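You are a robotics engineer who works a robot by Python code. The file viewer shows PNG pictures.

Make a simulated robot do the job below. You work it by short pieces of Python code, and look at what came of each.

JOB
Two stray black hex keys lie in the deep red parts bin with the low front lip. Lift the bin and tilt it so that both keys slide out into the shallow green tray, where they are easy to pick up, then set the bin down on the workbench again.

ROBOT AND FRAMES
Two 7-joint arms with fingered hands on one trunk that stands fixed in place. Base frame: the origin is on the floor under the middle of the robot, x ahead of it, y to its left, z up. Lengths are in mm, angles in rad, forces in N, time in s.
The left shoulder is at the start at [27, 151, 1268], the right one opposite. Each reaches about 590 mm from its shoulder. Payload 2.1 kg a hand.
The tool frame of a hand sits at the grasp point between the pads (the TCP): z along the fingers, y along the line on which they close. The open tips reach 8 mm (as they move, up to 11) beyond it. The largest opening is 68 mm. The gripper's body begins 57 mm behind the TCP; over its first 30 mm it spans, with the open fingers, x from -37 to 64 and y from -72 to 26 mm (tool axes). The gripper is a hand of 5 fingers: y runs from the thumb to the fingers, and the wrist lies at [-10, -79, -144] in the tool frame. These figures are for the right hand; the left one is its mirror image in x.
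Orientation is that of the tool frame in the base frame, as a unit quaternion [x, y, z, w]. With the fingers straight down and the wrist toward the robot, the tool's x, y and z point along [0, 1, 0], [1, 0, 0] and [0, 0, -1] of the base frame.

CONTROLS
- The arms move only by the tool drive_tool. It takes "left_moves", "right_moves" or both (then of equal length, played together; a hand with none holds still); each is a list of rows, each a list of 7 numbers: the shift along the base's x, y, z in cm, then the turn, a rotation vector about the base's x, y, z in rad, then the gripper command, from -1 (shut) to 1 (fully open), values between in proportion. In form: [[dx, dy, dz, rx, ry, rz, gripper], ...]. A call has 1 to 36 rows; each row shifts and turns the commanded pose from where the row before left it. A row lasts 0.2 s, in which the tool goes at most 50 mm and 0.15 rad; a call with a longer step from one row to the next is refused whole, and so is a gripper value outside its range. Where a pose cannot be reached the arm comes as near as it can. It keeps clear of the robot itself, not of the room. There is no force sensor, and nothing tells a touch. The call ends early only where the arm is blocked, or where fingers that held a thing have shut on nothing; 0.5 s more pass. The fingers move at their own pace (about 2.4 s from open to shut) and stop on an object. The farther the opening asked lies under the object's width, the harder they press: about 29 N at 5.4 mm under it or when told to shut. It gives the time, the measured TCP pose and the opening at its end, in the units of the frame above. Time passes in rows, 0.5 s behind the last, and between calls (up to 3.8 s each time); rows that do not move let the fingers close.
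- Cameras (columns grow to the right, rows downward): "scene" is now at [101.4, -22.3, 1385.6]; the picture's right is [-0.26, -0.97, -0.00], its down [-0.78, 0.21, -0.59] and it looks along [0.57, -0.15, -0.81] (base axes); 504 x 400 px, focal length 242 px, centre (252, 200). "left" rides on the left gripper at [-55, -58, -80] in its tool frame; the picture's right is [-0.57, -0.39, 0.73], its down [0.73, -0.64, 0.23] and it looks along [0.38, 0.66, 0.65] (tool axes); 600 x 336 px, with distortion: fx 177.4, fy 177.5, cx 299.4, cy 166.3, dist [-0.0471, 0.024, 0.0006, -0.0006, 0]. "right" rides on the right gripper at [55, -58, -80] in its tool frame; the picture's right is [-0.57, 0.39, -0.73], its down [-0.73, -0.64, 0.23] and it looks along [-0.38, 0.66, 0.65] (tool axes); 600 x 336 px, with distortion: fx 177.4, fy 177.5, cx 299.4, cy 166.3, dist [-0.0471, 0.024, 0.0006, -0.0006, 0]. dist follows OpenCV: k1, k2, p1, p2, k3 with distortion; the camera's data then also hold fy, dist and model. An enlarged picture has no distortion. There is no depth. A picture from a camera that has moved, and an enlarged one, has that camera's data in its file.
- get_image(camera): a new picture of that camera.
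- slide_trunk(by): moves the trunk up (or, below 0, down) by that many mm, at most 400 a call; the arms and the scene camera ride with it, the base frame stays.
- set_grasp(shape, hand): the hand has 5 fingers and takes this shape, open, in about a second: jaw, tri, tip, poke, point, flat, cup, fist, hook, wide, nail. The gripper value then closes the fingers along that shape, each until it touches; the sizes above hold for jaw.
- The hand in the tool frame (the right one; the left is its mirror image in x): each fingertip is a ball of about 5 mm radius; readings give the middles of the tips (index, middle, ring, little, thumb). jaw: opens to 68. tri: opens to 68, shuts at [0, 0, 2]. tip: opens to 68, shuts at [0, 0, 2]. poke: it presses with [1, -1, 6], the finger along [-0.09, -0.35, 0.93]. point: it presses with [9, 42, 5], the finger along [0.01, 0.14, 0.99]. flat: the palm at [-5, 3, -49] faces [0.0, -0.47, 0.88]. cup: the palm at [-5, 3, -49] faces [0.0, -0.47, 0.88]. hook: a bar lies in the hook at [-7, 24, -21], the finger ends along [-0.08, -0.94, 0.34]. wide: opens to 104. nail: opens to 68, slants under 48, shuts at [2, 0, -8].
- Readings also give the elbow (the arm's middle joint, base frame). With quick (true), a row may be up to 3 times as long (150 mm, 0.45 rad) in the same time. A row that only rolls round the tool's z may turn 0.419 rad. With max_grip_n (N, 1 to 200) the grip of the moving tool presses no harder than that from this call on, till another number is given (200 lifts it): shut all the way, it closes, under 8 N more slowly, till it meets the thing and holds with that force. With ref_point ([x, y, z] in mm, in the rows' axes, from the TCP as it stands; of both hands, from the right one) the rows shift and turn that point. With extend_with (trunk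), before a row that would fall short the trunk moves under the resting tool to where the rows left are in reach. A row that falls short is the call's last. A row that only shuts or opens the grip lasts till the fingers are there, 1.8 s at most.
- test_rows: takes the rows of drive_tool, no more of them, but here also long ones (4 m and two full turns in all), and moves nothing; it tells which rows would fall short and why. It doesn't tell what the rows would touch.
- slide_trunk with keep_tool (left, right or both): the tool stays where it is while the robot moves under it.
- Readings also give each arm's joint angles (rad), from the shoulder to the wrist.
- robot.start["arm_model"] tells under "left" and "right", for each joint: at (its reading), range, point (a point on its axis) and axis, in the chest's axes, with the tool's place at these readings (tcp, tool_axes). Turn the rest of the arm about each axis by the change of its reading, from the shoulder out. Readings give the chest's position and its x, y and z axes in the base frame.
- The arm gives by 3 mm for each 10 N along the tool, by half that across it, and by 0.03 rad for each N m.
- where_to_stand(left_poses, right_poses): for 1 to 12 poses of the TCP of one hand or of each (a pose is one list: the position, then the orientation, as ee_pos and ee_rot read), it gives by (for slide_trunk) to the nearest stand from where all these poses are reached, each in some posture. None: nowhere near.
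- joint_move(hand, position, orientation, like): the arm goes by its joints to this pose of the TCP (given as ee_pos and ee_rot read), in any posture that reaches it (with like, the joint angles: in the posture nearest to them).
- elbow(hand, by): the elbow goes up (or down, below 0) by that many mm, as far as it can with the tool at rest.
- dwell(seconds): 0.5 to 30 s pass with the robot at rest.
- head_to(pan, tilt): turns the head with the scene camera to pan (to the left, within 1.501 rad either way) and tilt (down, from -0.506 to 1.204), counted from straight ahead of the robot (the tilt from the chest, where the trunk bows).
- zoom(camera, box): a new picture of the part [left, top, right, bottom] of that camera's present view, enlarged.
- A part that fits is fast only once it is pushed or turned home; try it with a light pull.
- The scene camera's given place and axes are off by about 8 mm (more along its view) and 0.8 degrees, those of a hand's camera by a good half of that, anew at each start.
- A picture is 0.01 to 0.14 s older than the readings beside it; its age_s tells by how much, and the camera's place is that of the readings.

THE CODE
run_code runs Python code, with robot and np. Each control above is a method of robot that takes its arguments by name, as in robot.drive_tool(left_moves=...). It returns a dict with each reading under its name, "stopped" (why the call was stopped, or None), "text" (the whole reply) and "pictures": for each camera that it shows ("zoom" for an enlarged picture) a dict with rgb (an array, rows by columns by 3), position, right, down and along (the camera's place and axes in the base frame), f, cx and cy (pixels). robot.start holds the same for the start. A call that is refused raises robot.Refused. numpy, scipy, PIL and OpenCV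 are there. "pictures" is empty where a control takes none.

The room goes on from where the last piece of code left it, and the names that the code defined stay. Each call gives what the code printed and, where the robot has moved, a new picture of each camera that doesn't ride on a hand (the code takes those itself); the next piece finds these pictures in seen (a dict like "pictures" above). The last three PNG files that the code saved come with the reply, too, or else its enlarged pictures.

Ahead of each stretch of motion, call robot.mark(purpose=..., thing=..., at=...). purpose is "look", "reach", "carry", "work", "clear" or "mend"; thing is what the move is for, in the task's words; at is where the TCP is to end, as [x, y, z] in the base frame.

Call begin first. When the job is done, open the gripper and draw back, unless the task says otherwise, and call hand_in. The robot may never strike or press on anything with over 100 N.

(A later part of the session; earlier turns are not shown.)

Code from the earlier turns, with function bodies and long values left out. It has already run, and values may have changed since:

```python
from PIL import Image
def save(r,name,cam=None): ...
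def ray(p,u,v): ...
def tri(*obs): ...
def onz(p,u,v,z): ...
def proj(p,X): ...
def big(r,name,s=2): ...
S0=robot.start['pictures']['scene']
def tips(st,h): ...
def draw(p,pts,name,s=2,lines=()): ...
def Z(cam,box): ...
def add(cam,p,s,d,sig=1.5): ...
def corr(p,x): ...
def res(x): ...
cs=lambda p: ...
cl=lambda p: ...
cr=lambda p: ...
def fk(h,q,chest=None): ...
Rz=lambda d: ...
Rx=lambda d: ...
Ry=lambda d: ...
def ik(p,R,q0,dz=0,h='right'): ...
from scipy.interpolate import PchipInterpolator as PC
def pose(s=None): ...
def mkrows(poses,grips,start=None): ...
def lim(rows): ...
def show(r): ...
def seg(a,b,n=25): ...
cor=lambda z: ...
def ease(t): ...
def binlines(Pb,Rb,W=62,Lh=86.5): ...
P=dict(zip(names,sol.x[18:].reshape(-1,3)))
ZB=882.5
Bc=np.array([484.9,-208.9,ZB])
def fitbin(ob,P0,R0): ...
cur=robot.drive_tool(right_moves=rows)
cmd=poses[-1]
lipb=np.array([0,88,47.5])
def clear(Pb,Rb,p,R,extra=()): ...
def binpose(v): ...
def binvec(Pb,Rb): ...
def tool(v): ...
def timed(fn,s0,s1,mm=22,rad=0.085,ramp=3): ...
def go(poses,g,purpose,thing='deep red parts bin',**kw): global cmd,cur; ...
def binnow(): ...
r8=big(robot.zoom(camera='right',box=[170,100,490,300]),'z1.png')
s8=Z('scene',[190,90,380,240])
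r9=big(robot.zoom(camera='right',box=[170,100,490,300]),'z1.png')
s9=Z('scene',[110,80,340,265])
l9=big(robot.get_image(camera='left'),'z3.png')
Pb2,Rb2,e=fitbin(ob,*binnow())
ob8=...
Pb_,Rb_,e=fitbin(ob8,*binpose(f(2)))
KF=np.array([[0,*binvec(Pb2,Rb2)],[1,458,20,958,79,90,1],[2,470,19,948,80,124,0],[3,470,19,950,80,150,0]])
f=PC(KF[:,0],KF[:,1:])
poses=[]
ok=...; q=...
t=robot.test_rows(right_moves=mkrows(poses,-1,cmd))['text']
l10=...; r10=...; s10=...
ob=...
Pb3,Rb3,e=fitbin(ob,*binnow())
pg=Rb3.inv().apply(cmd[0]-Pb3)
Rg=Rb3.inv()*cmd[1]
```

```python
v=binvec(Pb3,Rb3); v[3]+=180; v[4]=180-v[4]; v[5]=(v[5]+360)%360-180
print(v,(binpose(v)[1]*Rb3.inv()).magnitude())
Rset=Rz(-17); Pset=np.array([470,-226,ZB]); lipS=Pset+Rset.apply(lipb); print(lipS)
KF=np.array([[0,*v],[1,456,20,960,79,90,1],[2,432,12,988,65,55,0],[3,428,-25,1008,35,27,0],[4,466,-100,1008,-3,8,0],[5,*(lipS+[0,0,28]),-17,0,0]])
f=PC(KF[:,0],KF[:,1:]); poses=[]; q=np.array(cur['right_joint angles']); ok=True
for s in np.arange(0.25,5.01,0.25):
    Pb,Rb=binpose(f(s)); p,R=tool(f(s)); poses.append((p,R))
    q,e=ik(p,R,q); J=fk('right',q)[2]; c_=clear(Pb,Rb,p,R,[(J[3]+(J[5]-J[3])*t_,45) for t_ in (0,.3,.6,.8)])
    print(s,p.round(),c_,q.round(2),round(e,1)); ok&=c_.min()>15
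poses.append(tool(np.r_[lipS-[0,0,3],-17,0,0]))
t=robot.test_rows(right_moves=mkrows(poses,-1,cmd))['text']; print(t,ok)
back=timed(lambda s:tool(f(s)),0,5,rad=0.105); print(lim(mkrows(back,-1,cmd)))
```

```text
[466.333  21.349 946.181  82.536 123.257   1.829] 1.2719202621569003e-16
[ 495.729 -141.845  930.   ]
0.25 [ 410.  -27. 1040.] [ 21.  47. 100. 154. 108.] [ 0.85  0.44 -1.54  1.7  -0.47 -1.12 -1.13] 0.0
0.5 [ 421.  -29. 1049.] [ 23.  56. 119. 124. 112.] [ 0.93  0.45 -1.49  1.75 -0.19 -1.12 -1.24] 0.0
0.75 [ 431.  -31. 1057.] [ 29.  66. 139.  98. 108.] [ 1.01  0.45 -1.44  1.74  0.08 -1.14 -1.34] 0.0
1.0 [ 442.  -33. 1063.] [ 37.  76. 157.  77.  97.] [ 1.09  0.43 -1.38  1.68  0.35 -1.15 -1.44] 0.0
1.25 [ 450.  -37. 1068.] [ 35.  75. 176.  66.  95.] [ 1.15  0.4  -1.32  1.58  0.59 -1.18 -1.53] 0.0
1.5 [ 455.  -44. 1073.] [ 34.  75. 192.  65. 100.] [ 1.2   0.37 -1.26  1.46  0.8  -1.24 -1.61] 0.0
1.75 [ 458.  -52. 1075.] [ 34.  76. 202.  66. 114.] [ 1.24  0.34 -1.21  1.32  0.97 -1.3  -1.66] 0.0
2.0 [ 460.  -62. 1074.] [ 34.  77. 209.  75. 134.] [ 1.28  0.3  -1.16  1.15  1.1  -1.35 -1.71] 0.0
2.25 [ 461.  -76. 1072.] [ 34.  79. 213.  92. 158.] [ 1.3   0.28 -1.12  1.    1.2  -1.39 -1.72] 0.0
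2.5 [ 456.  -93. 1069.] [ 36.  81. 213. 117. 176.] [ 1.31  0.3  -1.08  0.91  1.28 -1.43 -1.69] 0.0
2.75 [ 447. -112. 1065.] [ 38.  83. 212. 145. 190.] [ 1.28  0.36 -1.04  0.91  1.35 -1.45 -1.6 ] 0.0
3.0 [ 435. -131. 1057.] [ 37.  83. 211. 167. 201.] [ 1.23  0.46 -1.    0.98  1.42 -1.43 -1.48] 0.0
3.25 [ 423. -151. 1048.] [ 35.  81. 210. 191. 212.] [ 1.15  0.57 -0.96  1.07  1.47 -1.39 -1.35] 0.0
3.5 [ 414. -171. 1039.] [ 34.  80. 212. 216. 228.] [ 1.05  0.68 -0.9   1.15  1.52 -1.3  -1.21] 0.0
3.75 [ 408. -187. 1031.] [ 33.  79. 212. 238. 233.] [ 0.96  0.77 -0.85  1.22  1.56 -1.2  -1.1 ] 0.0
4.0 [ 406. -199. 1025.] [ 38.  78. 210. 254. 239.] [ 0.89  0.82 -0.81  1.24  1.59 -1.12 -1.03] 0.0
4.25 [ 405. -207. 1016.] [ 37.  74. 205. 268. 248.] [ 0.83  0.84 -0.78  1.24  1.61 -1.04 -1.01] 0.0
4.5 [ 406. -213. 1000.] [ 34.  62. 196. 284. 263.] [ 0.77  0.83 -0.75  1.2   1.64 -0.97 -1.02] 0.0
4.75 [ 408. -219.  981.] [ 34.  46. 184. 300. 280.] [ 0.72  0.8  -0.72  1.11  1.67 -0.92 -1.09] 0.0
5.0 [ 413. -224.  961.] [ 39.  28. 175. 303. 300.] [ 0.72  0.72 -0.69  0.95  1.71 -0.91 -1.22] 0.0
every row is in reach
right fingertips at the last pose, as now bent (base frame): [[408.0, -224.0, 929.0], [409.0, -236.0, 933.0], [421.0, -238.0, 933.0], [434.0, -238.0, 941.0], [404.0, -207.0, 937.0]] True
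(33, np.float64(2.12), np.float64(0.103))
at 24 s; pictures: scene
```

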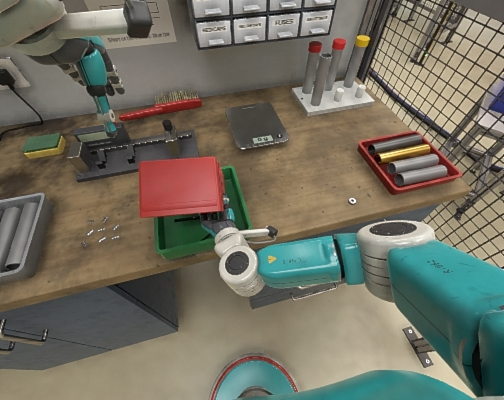

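```python
go(back,-1,'carry')
r12=big(robot.zoom(camera='right',box=[170,80,490,280]),'z1.png')
s12=Z('scene',[220,115,370,234]); draw(cs(s12),[],'z2.png',2,binlines(*binnow(),63.5,88.5))
l12=big(robot.zoom(camera='left',box=[380,0,600,125]),'z3.png')
```

```text
(33, np.float64(2.12), np.float64(0.103))
{'stopped': None, 'time': 31.1, 'right_ee_pos': [410.6, -223.5, 960.6], 'right_ee_rot': [0.343, 0.935, 0.073, 0.047], 'right_grip_width': 0.0, 'right_fingertips': [[3.0, -3.3, 0.7], [-5.6, -9.7, -4.6], [-17.2, -3.8, -2.9], [-27.5, 6.3, -9.6], [16.4, 11.7, -7.2]], 'right_joint angles': [0.681, 0.721, -0.62, 0.988, 1.653, -0.92, -1.199], 'right_elbow': [149.0, -282.6, 1141.6], 'chest position': [12.5, -1.7, 1268.6]}
err [-2.1  1.  -0.2] [-0.001 -0.003 -0.001]
at 31 s; pictures: scene, z1.png, z2.png, z3.png
```

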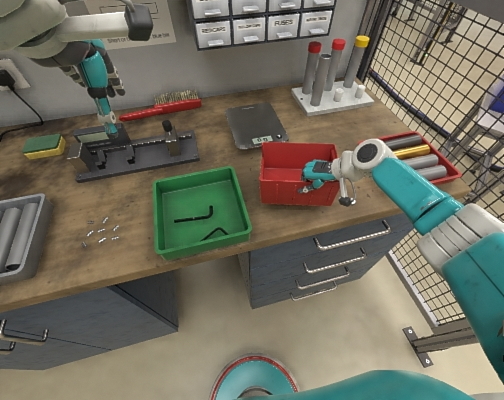

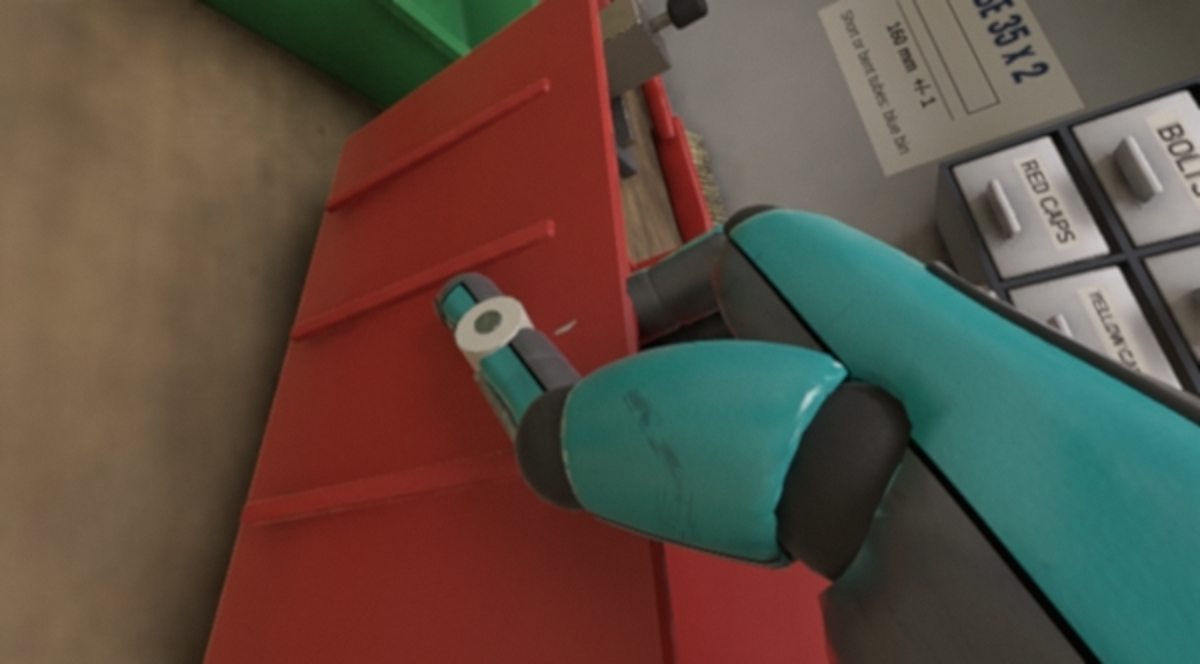

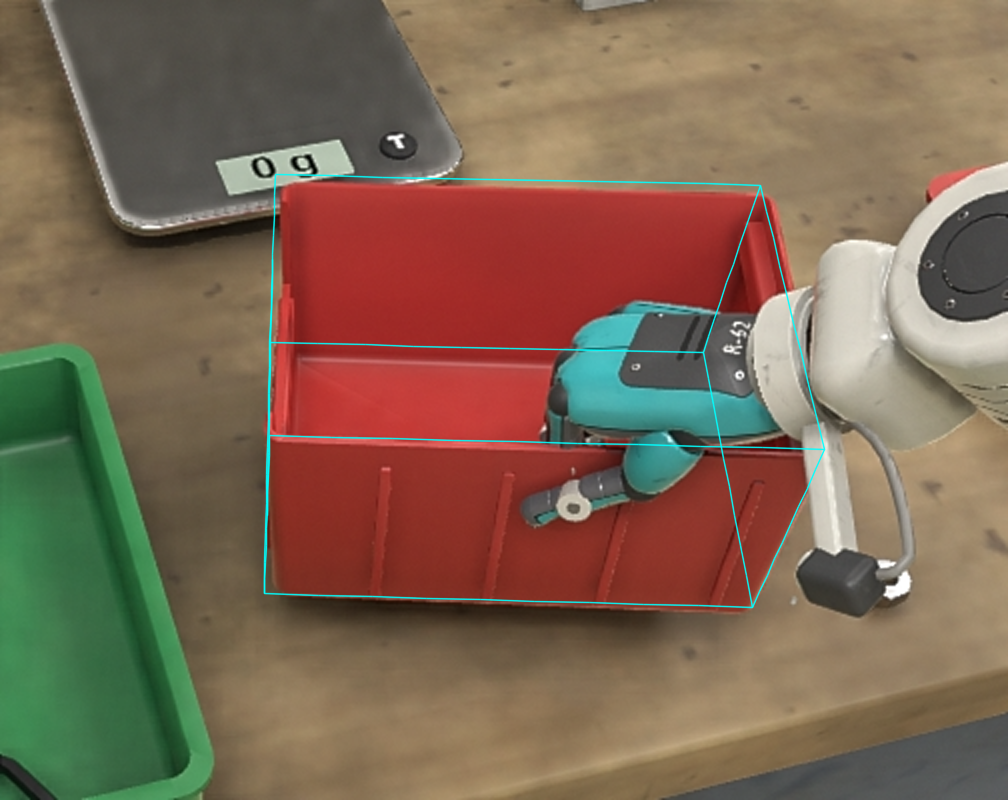

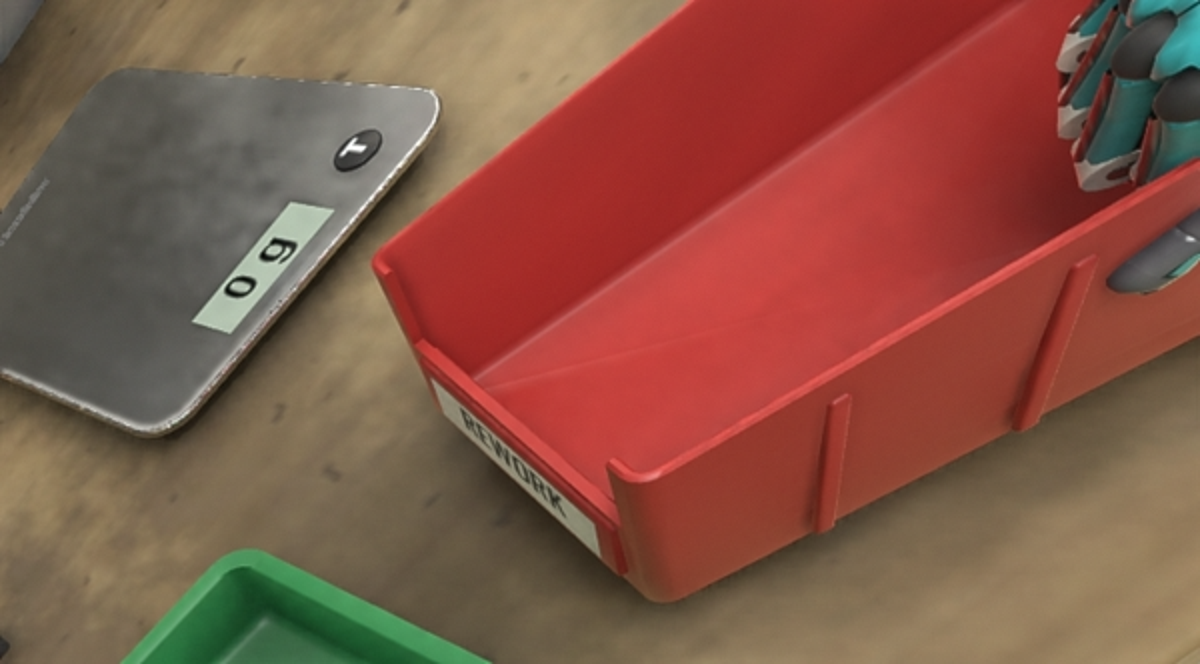

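```python
ob=[(cs(s12),2,dict(cFF=(286,186),cFB=(761,193),cNF=(274,439),r1t=(386,470),r2t=(509,476),r4t=(759,485),r1b=(376,594),r2b=(488,599),r3b=(601,603),r4b=(714,609))),
(cr(r12),2,dict(r1t=(544,86),r2t=(550,229),r1b=(329,207),r2b=(294,333),r3b=(247,516))),
(cl(l12),2,dict(cFF=(377,260),cNF=(640,477),nst=(613,463),lipf=(420,345),r1t=(841,398),r2t=(1086,261),r1b=(824,530),r2b=(1023,428)))]
Pb4,Rb4,e=fitbin(ob,*binnow()); v=binvec(Pb4,Rb4); print(Pb4,v,f(5),e)
assert e<5 and abs(v[4])<6 and abs(v[5])<6
pg=Rb4.inv().apply(cmd[0]-Pb4); Rg=Rb4.inv()*cmd[1]
v2=binvec(np.r_[Pb4[:2],882.0],Rz(v[3]))
poses=[tool(v+(v2-v)*t) for t in ease(np.arange(1,7)/6)]
t=robot.test_rows(right_moves=mkrows(poses,-1,cmd))['text']; print(t)
assert 'every row is in reach' in t
go(poses,-1,'carry')
r13=big(robot.zoom(camera='right',box=[170,80,490,280]),'z1.png')
s13=Z('scene',[220,115,370,234]); draw(cs(s13),[],'z2.png',2,binlines(*binnow(),63.5,88.5))
l13=big(robot.zoom(camera='left',box=[380,0,600,125]),'z3.png')
```

```text
[ 466.921 -227.816  908.768] [ 496.304 -144.168  955.027  -18.682    0.797    1.255] [ 495.729 -141.845  958.     -17.       0.       0.   ] 4.503143427982479
every row is in reach
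right fingertips at the last pose, as now bent (base frame): [[405.0, -226.0, 932.0], [407.0, -236.0, 935.0], [420.0, -239.0, 936.0], [433.0, -238.0, 944.0], [403.0, -207.0, 941.0]]
(6, np.float64(0.68), np.float64(0.006))
{'stopped': None, 'time': 32.5, 'right_ee_pos': [409.9, -224.9, 934.3], 'right_ee_rot': [0.341, 0.935, 0.079, 0.055], 'right_grip_width': 0.0, 'right_fingertips': [[3.0, -3.3, 0.7], [-5.6, -9.7, -4.6], [-17.2, -3.8, -2.9], [-27.5, 6.3, -9.6], [16.4, 11.7, -7.2]], 'right_joint angles': [0.674, 0.634, -0.579, 0.806, 1.698, -0.902, -1.395], 'right_elbow': [155.5, -268.8, 1136.2], 'chest position': [12.4, -1.5, 1268.6]}
err [-1.5 -0.1  1.6] [-0.001  0.003  0.002]
at 33 s; pictures: scene, z1.png, z2.png, z3.png
```

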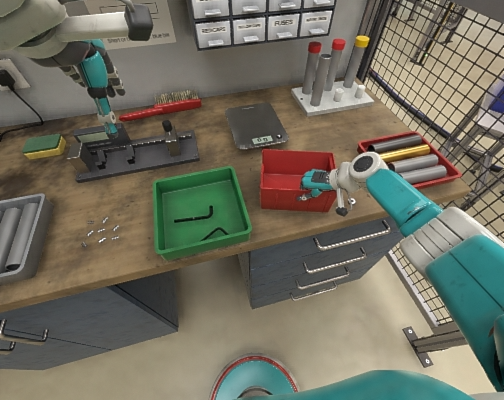

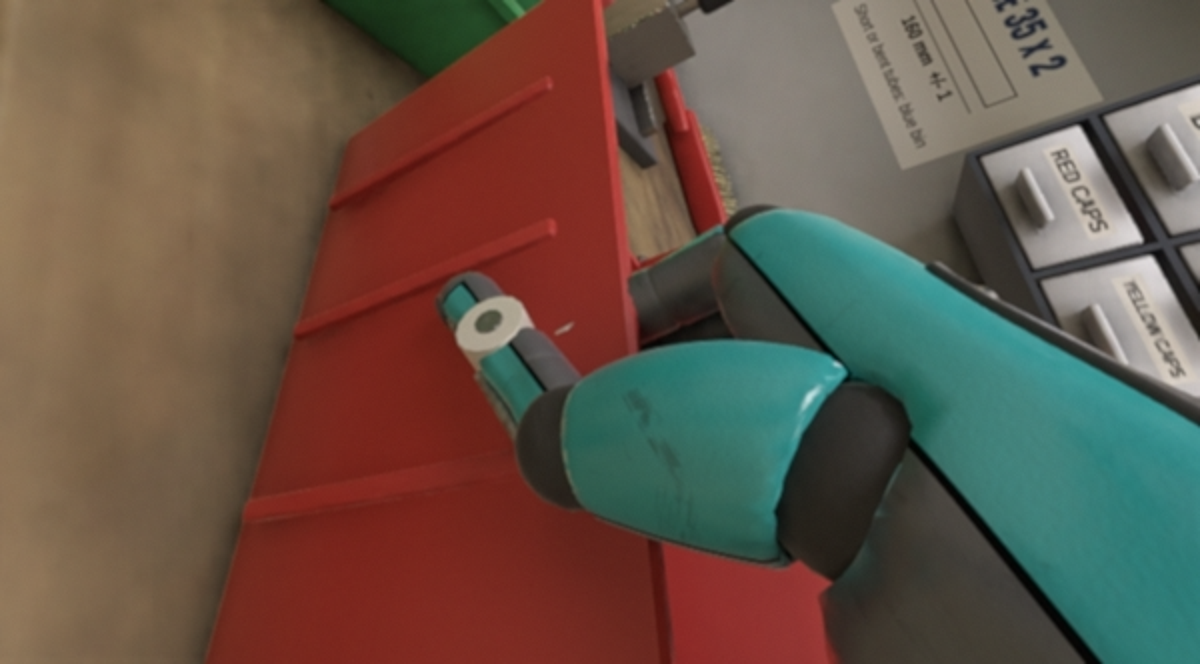

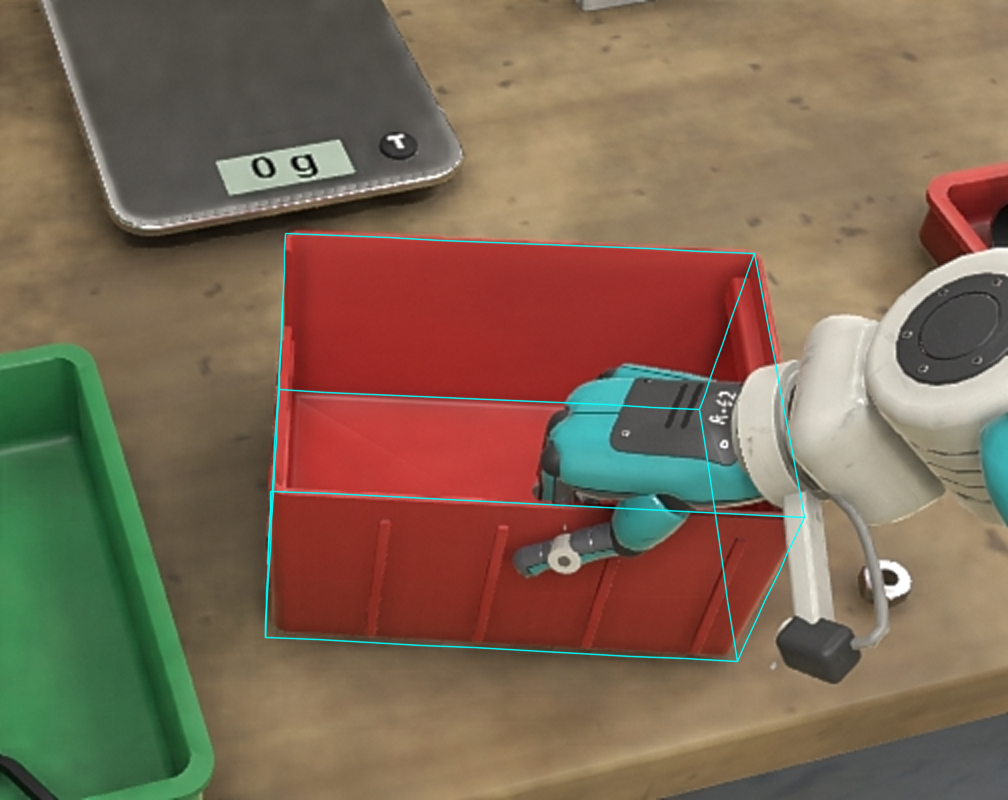

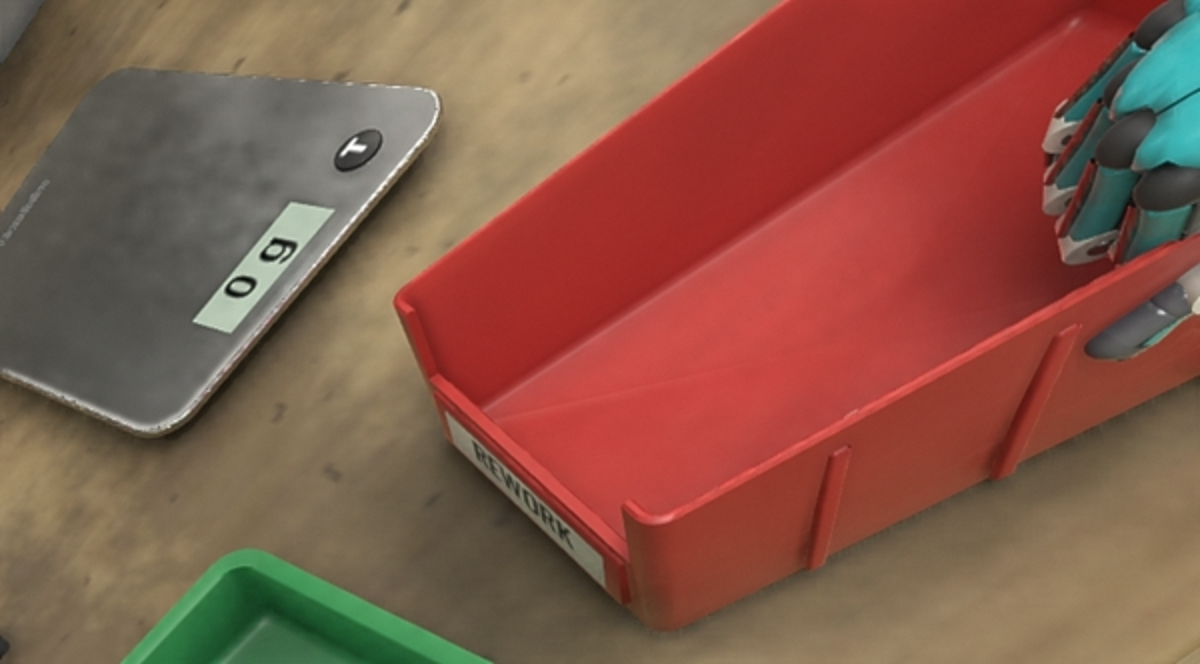

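```python
go([cmd],0.7,'clear')
r14=big(robot.zoom(camera='right',box=[150,80,510,320]),'z1.png')
s14=big(robot.zoom(camera='scene',box=[220,115,370,234]),'z2.png')
l14=big(robot.zoom(camera='left',box=[380,0,600,125]),'z3.png')
```

```text
(1, np.float64(0.0), np.float64(0.0))
{'stopped': None, 'time': 34.5, 'right_ee_pos': [409.8, -224.5, 933.1], 'right_ee_rot': [0.342, 0.935, 0.078, 0.056], 'right_grip_width': 57.5, 'right_fingertips': [[4.6, 33.2, 2.8], [-7.8, 33.8, 1.6], [-17.8, 34.2, 0.1], [-27.5, 33.9, -10.9], [-1.0, -34.1, 1.8]], 'right_joint angles': [0.67, 0.634, -0.581, 0.81, 1.698, -0.897, -1.393], 'right_elbow': [153.1, -269.6, 1132.0], 'chest position': [12.2, -1.3, 1268.6]}
err [-1.6  0.3  0.4] [-0.004  0.002  0.   ]
at 34 s; pictures: scene, z1.png, z2.png, z3.png
```

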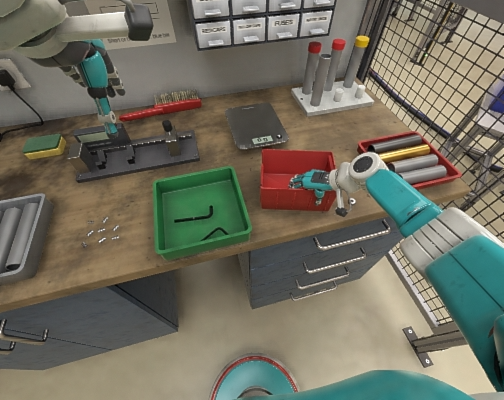

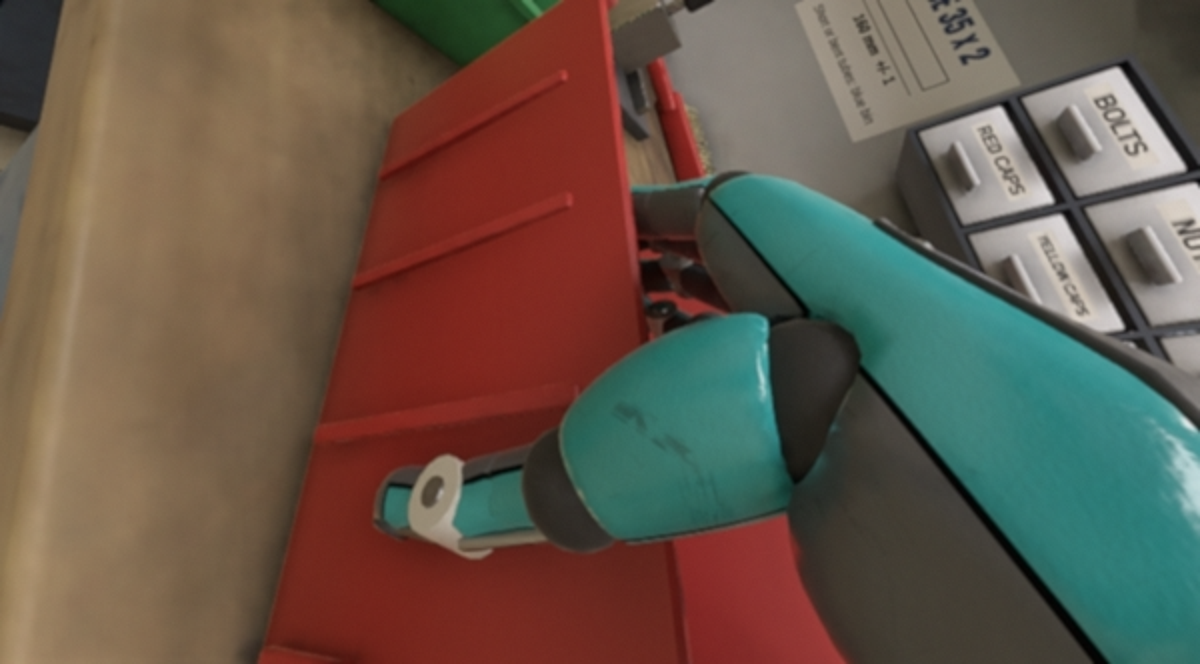

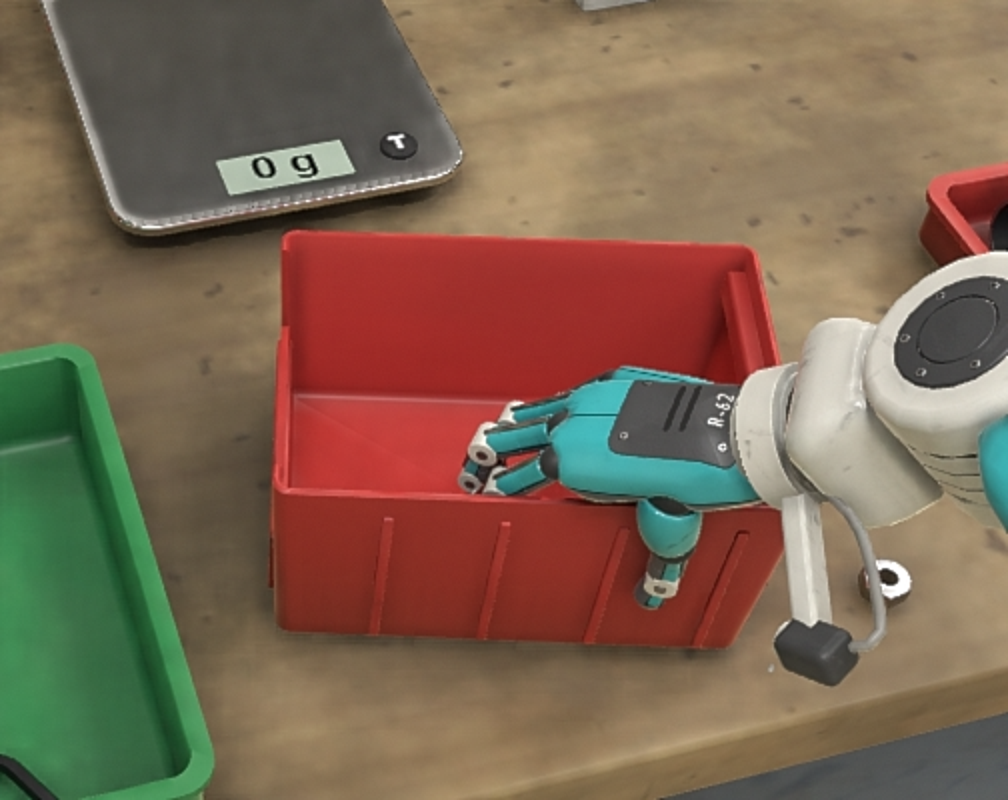

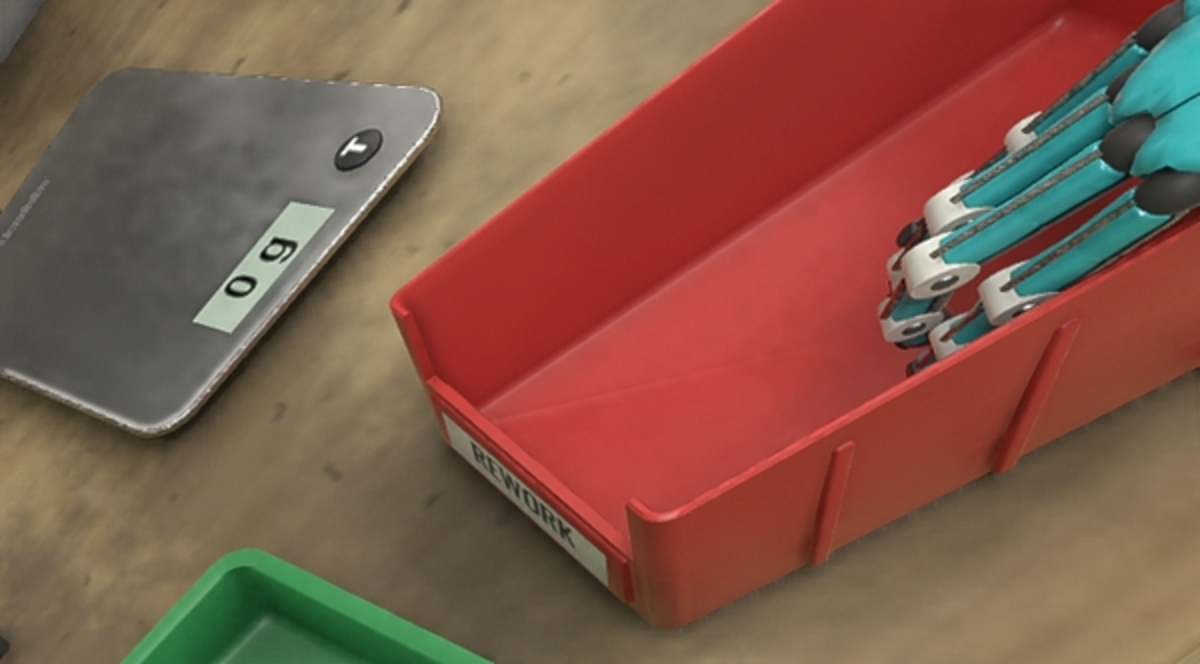

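```python
p0,R0_=cmd
K=np.array([[0,0,0,0,0],[1,-3,1,20,-10],[2,-5,1,65,-24],[3,-35,-8,135,-36],[4,-90,-25,185,-45]],float)
g=PC(K[:,0],K[:,1:])
poses=timed(lambda s:(p0+g(s)[:3],Rz(g(s)[3])*R0_),0,4,mm=28,rad=0.09,ramp=2)
t=robot.test_rows(right_moves=mkrows(poses,1,cmd))['text']; print(t)
assert 'every row is in reach' in t
go(poses,1,'clear')
s15=big(robot.zoom(camera='scene',box=[140,115,370,297]),'z1.png')
l15=big(robot.zoom(camera='left',box=[335,95,545,250]),'z2.png')
sF=robot.get_image(camera='scene')['pictures']['scene']
Image.fromarray(np.hstack([S0['rgb'],sF['rgb']])).resize((2016,800),Image.BICUBIC).save('z3.png')
```

```text
every row is in reach
right fingertips at the last pose, as now bent (base frame): [[352.0, -243.0, 1121.0], [354.0, -255.0, 1123.0], [354.0, -265.0, 1125.0], [353.0, -274.0, 1137.0], [288.0, -253.0, 1110.0]]
(13, np.float64(2.6), np.float64(0.084))
{'stopped': None, 'time': 38.2, 'right_ee_pos': [319.4, -249.9, 1119.2], 'right_ee_rot': [0.675, 0.732, 0.052, 0.082], 'right_grip_width': 61.2, 'right_fingertips': [[4.3, 39.1, 2.1], [-7.4, 37.4, 2.4], [-18.3, 39.3, 0.1], [-29.0, 34.9, -10.8], [-0.5, -38.6, 0.6]], 'right_joint angles': [0.295, 1.7, -0.436, 2.318, 0.831, -0.784, 0.974], 'right_elbow': [41.9, -370.8, 1288.7], 'chest position': [11.3, -1.3, 1268.5]}
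err [-2.  -0.1  1.5] [ 0.     0.001 -0.003]
at 40 s; pictures: scene, z1.png, z2.png
```

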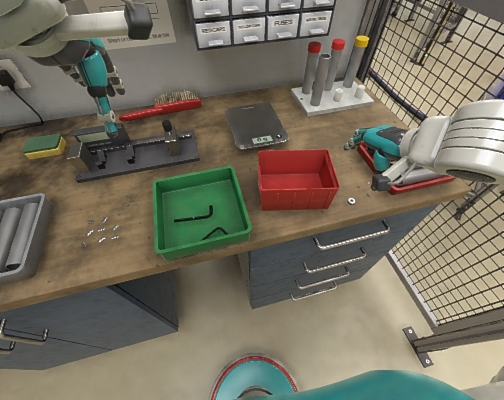

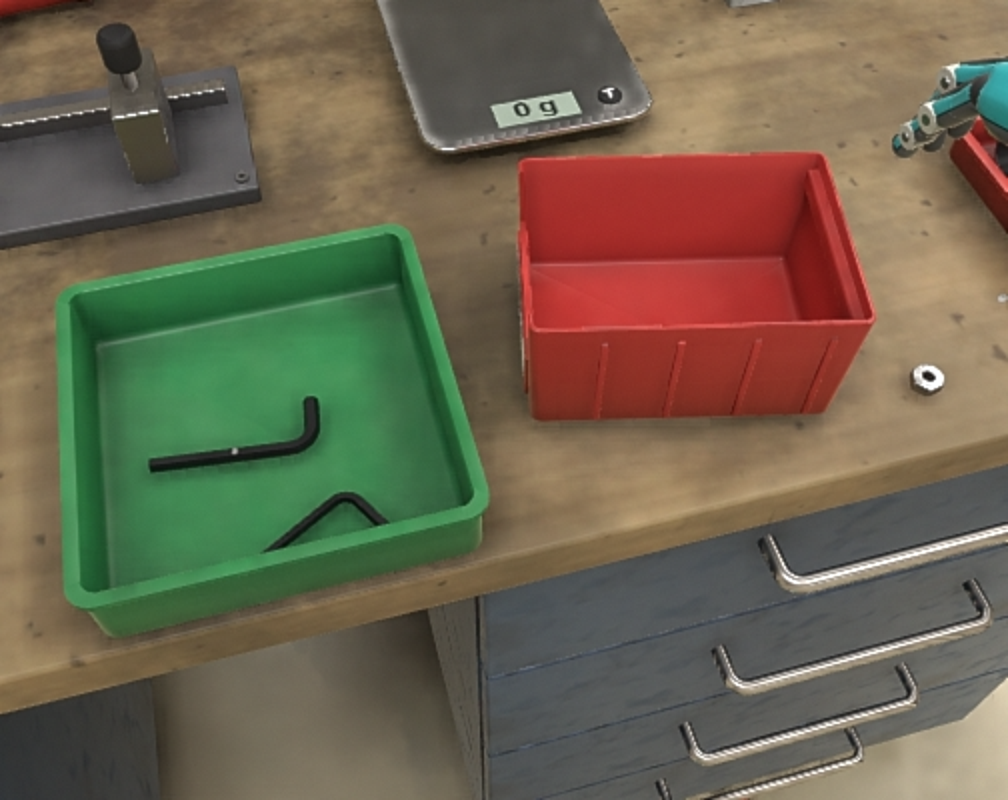

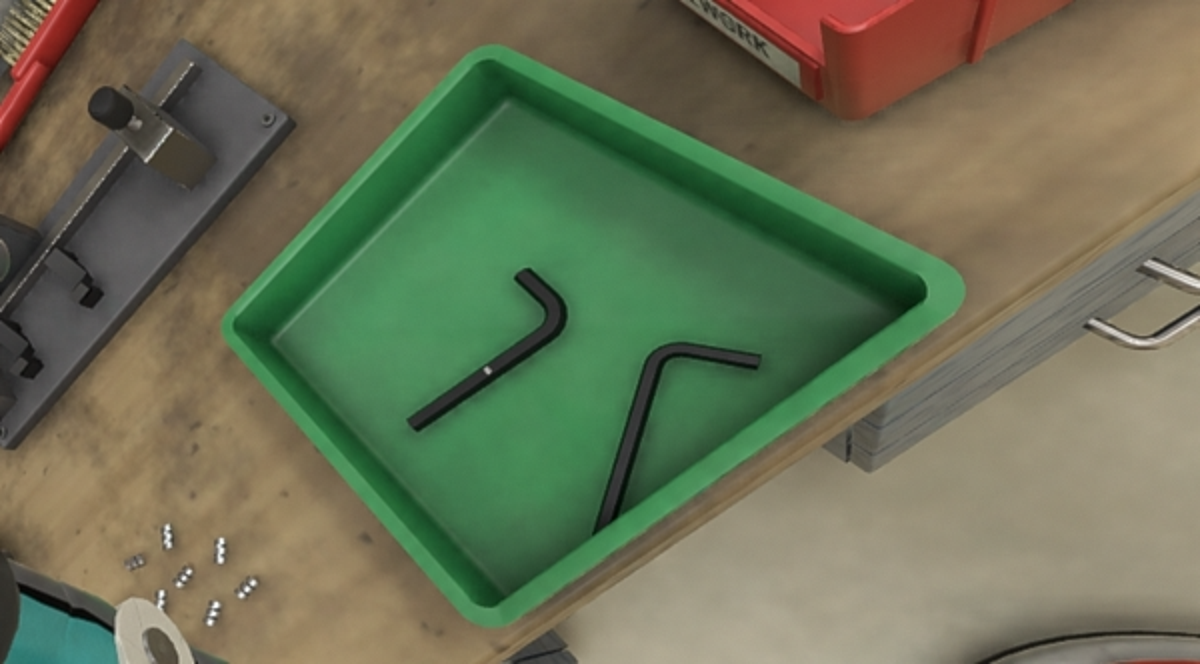

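```python
PbF,RbF,e=fitbin([(cs(s15),2,dict(cFF=(521,161),cFB=(821,154),cNF=(534,328),cNB=(872,320),r1t=(605,345),r4t=(834,340),r1b=(598,417),r4b=(805,412),ifb=(782,259))),(cl(l15),2,dict(cNF=(848,30),nst=(825,18),r1b=(974,61)))],Pset,Rset)
print(PbF-Bc,RbF.as_euler('ZXY',degrees=True),e)
print('tray corners',onz(cs(s15),98/2,347/2,883.6)-P['tifl'],onz(cs(s15),397/2,286/2,883.6)-P['tifr'])
```

```text
[-13.706 -17.969  -2.408] [-13.415  -0.175   0.008] 1.530496907632653
tray corners [-0.767  0.507 -0.081] [0.135 1.371 0.029]
at 40 s; pictures: none, as the robot has not moved
```

Request:
hand_in()

```text
Handed in.
```

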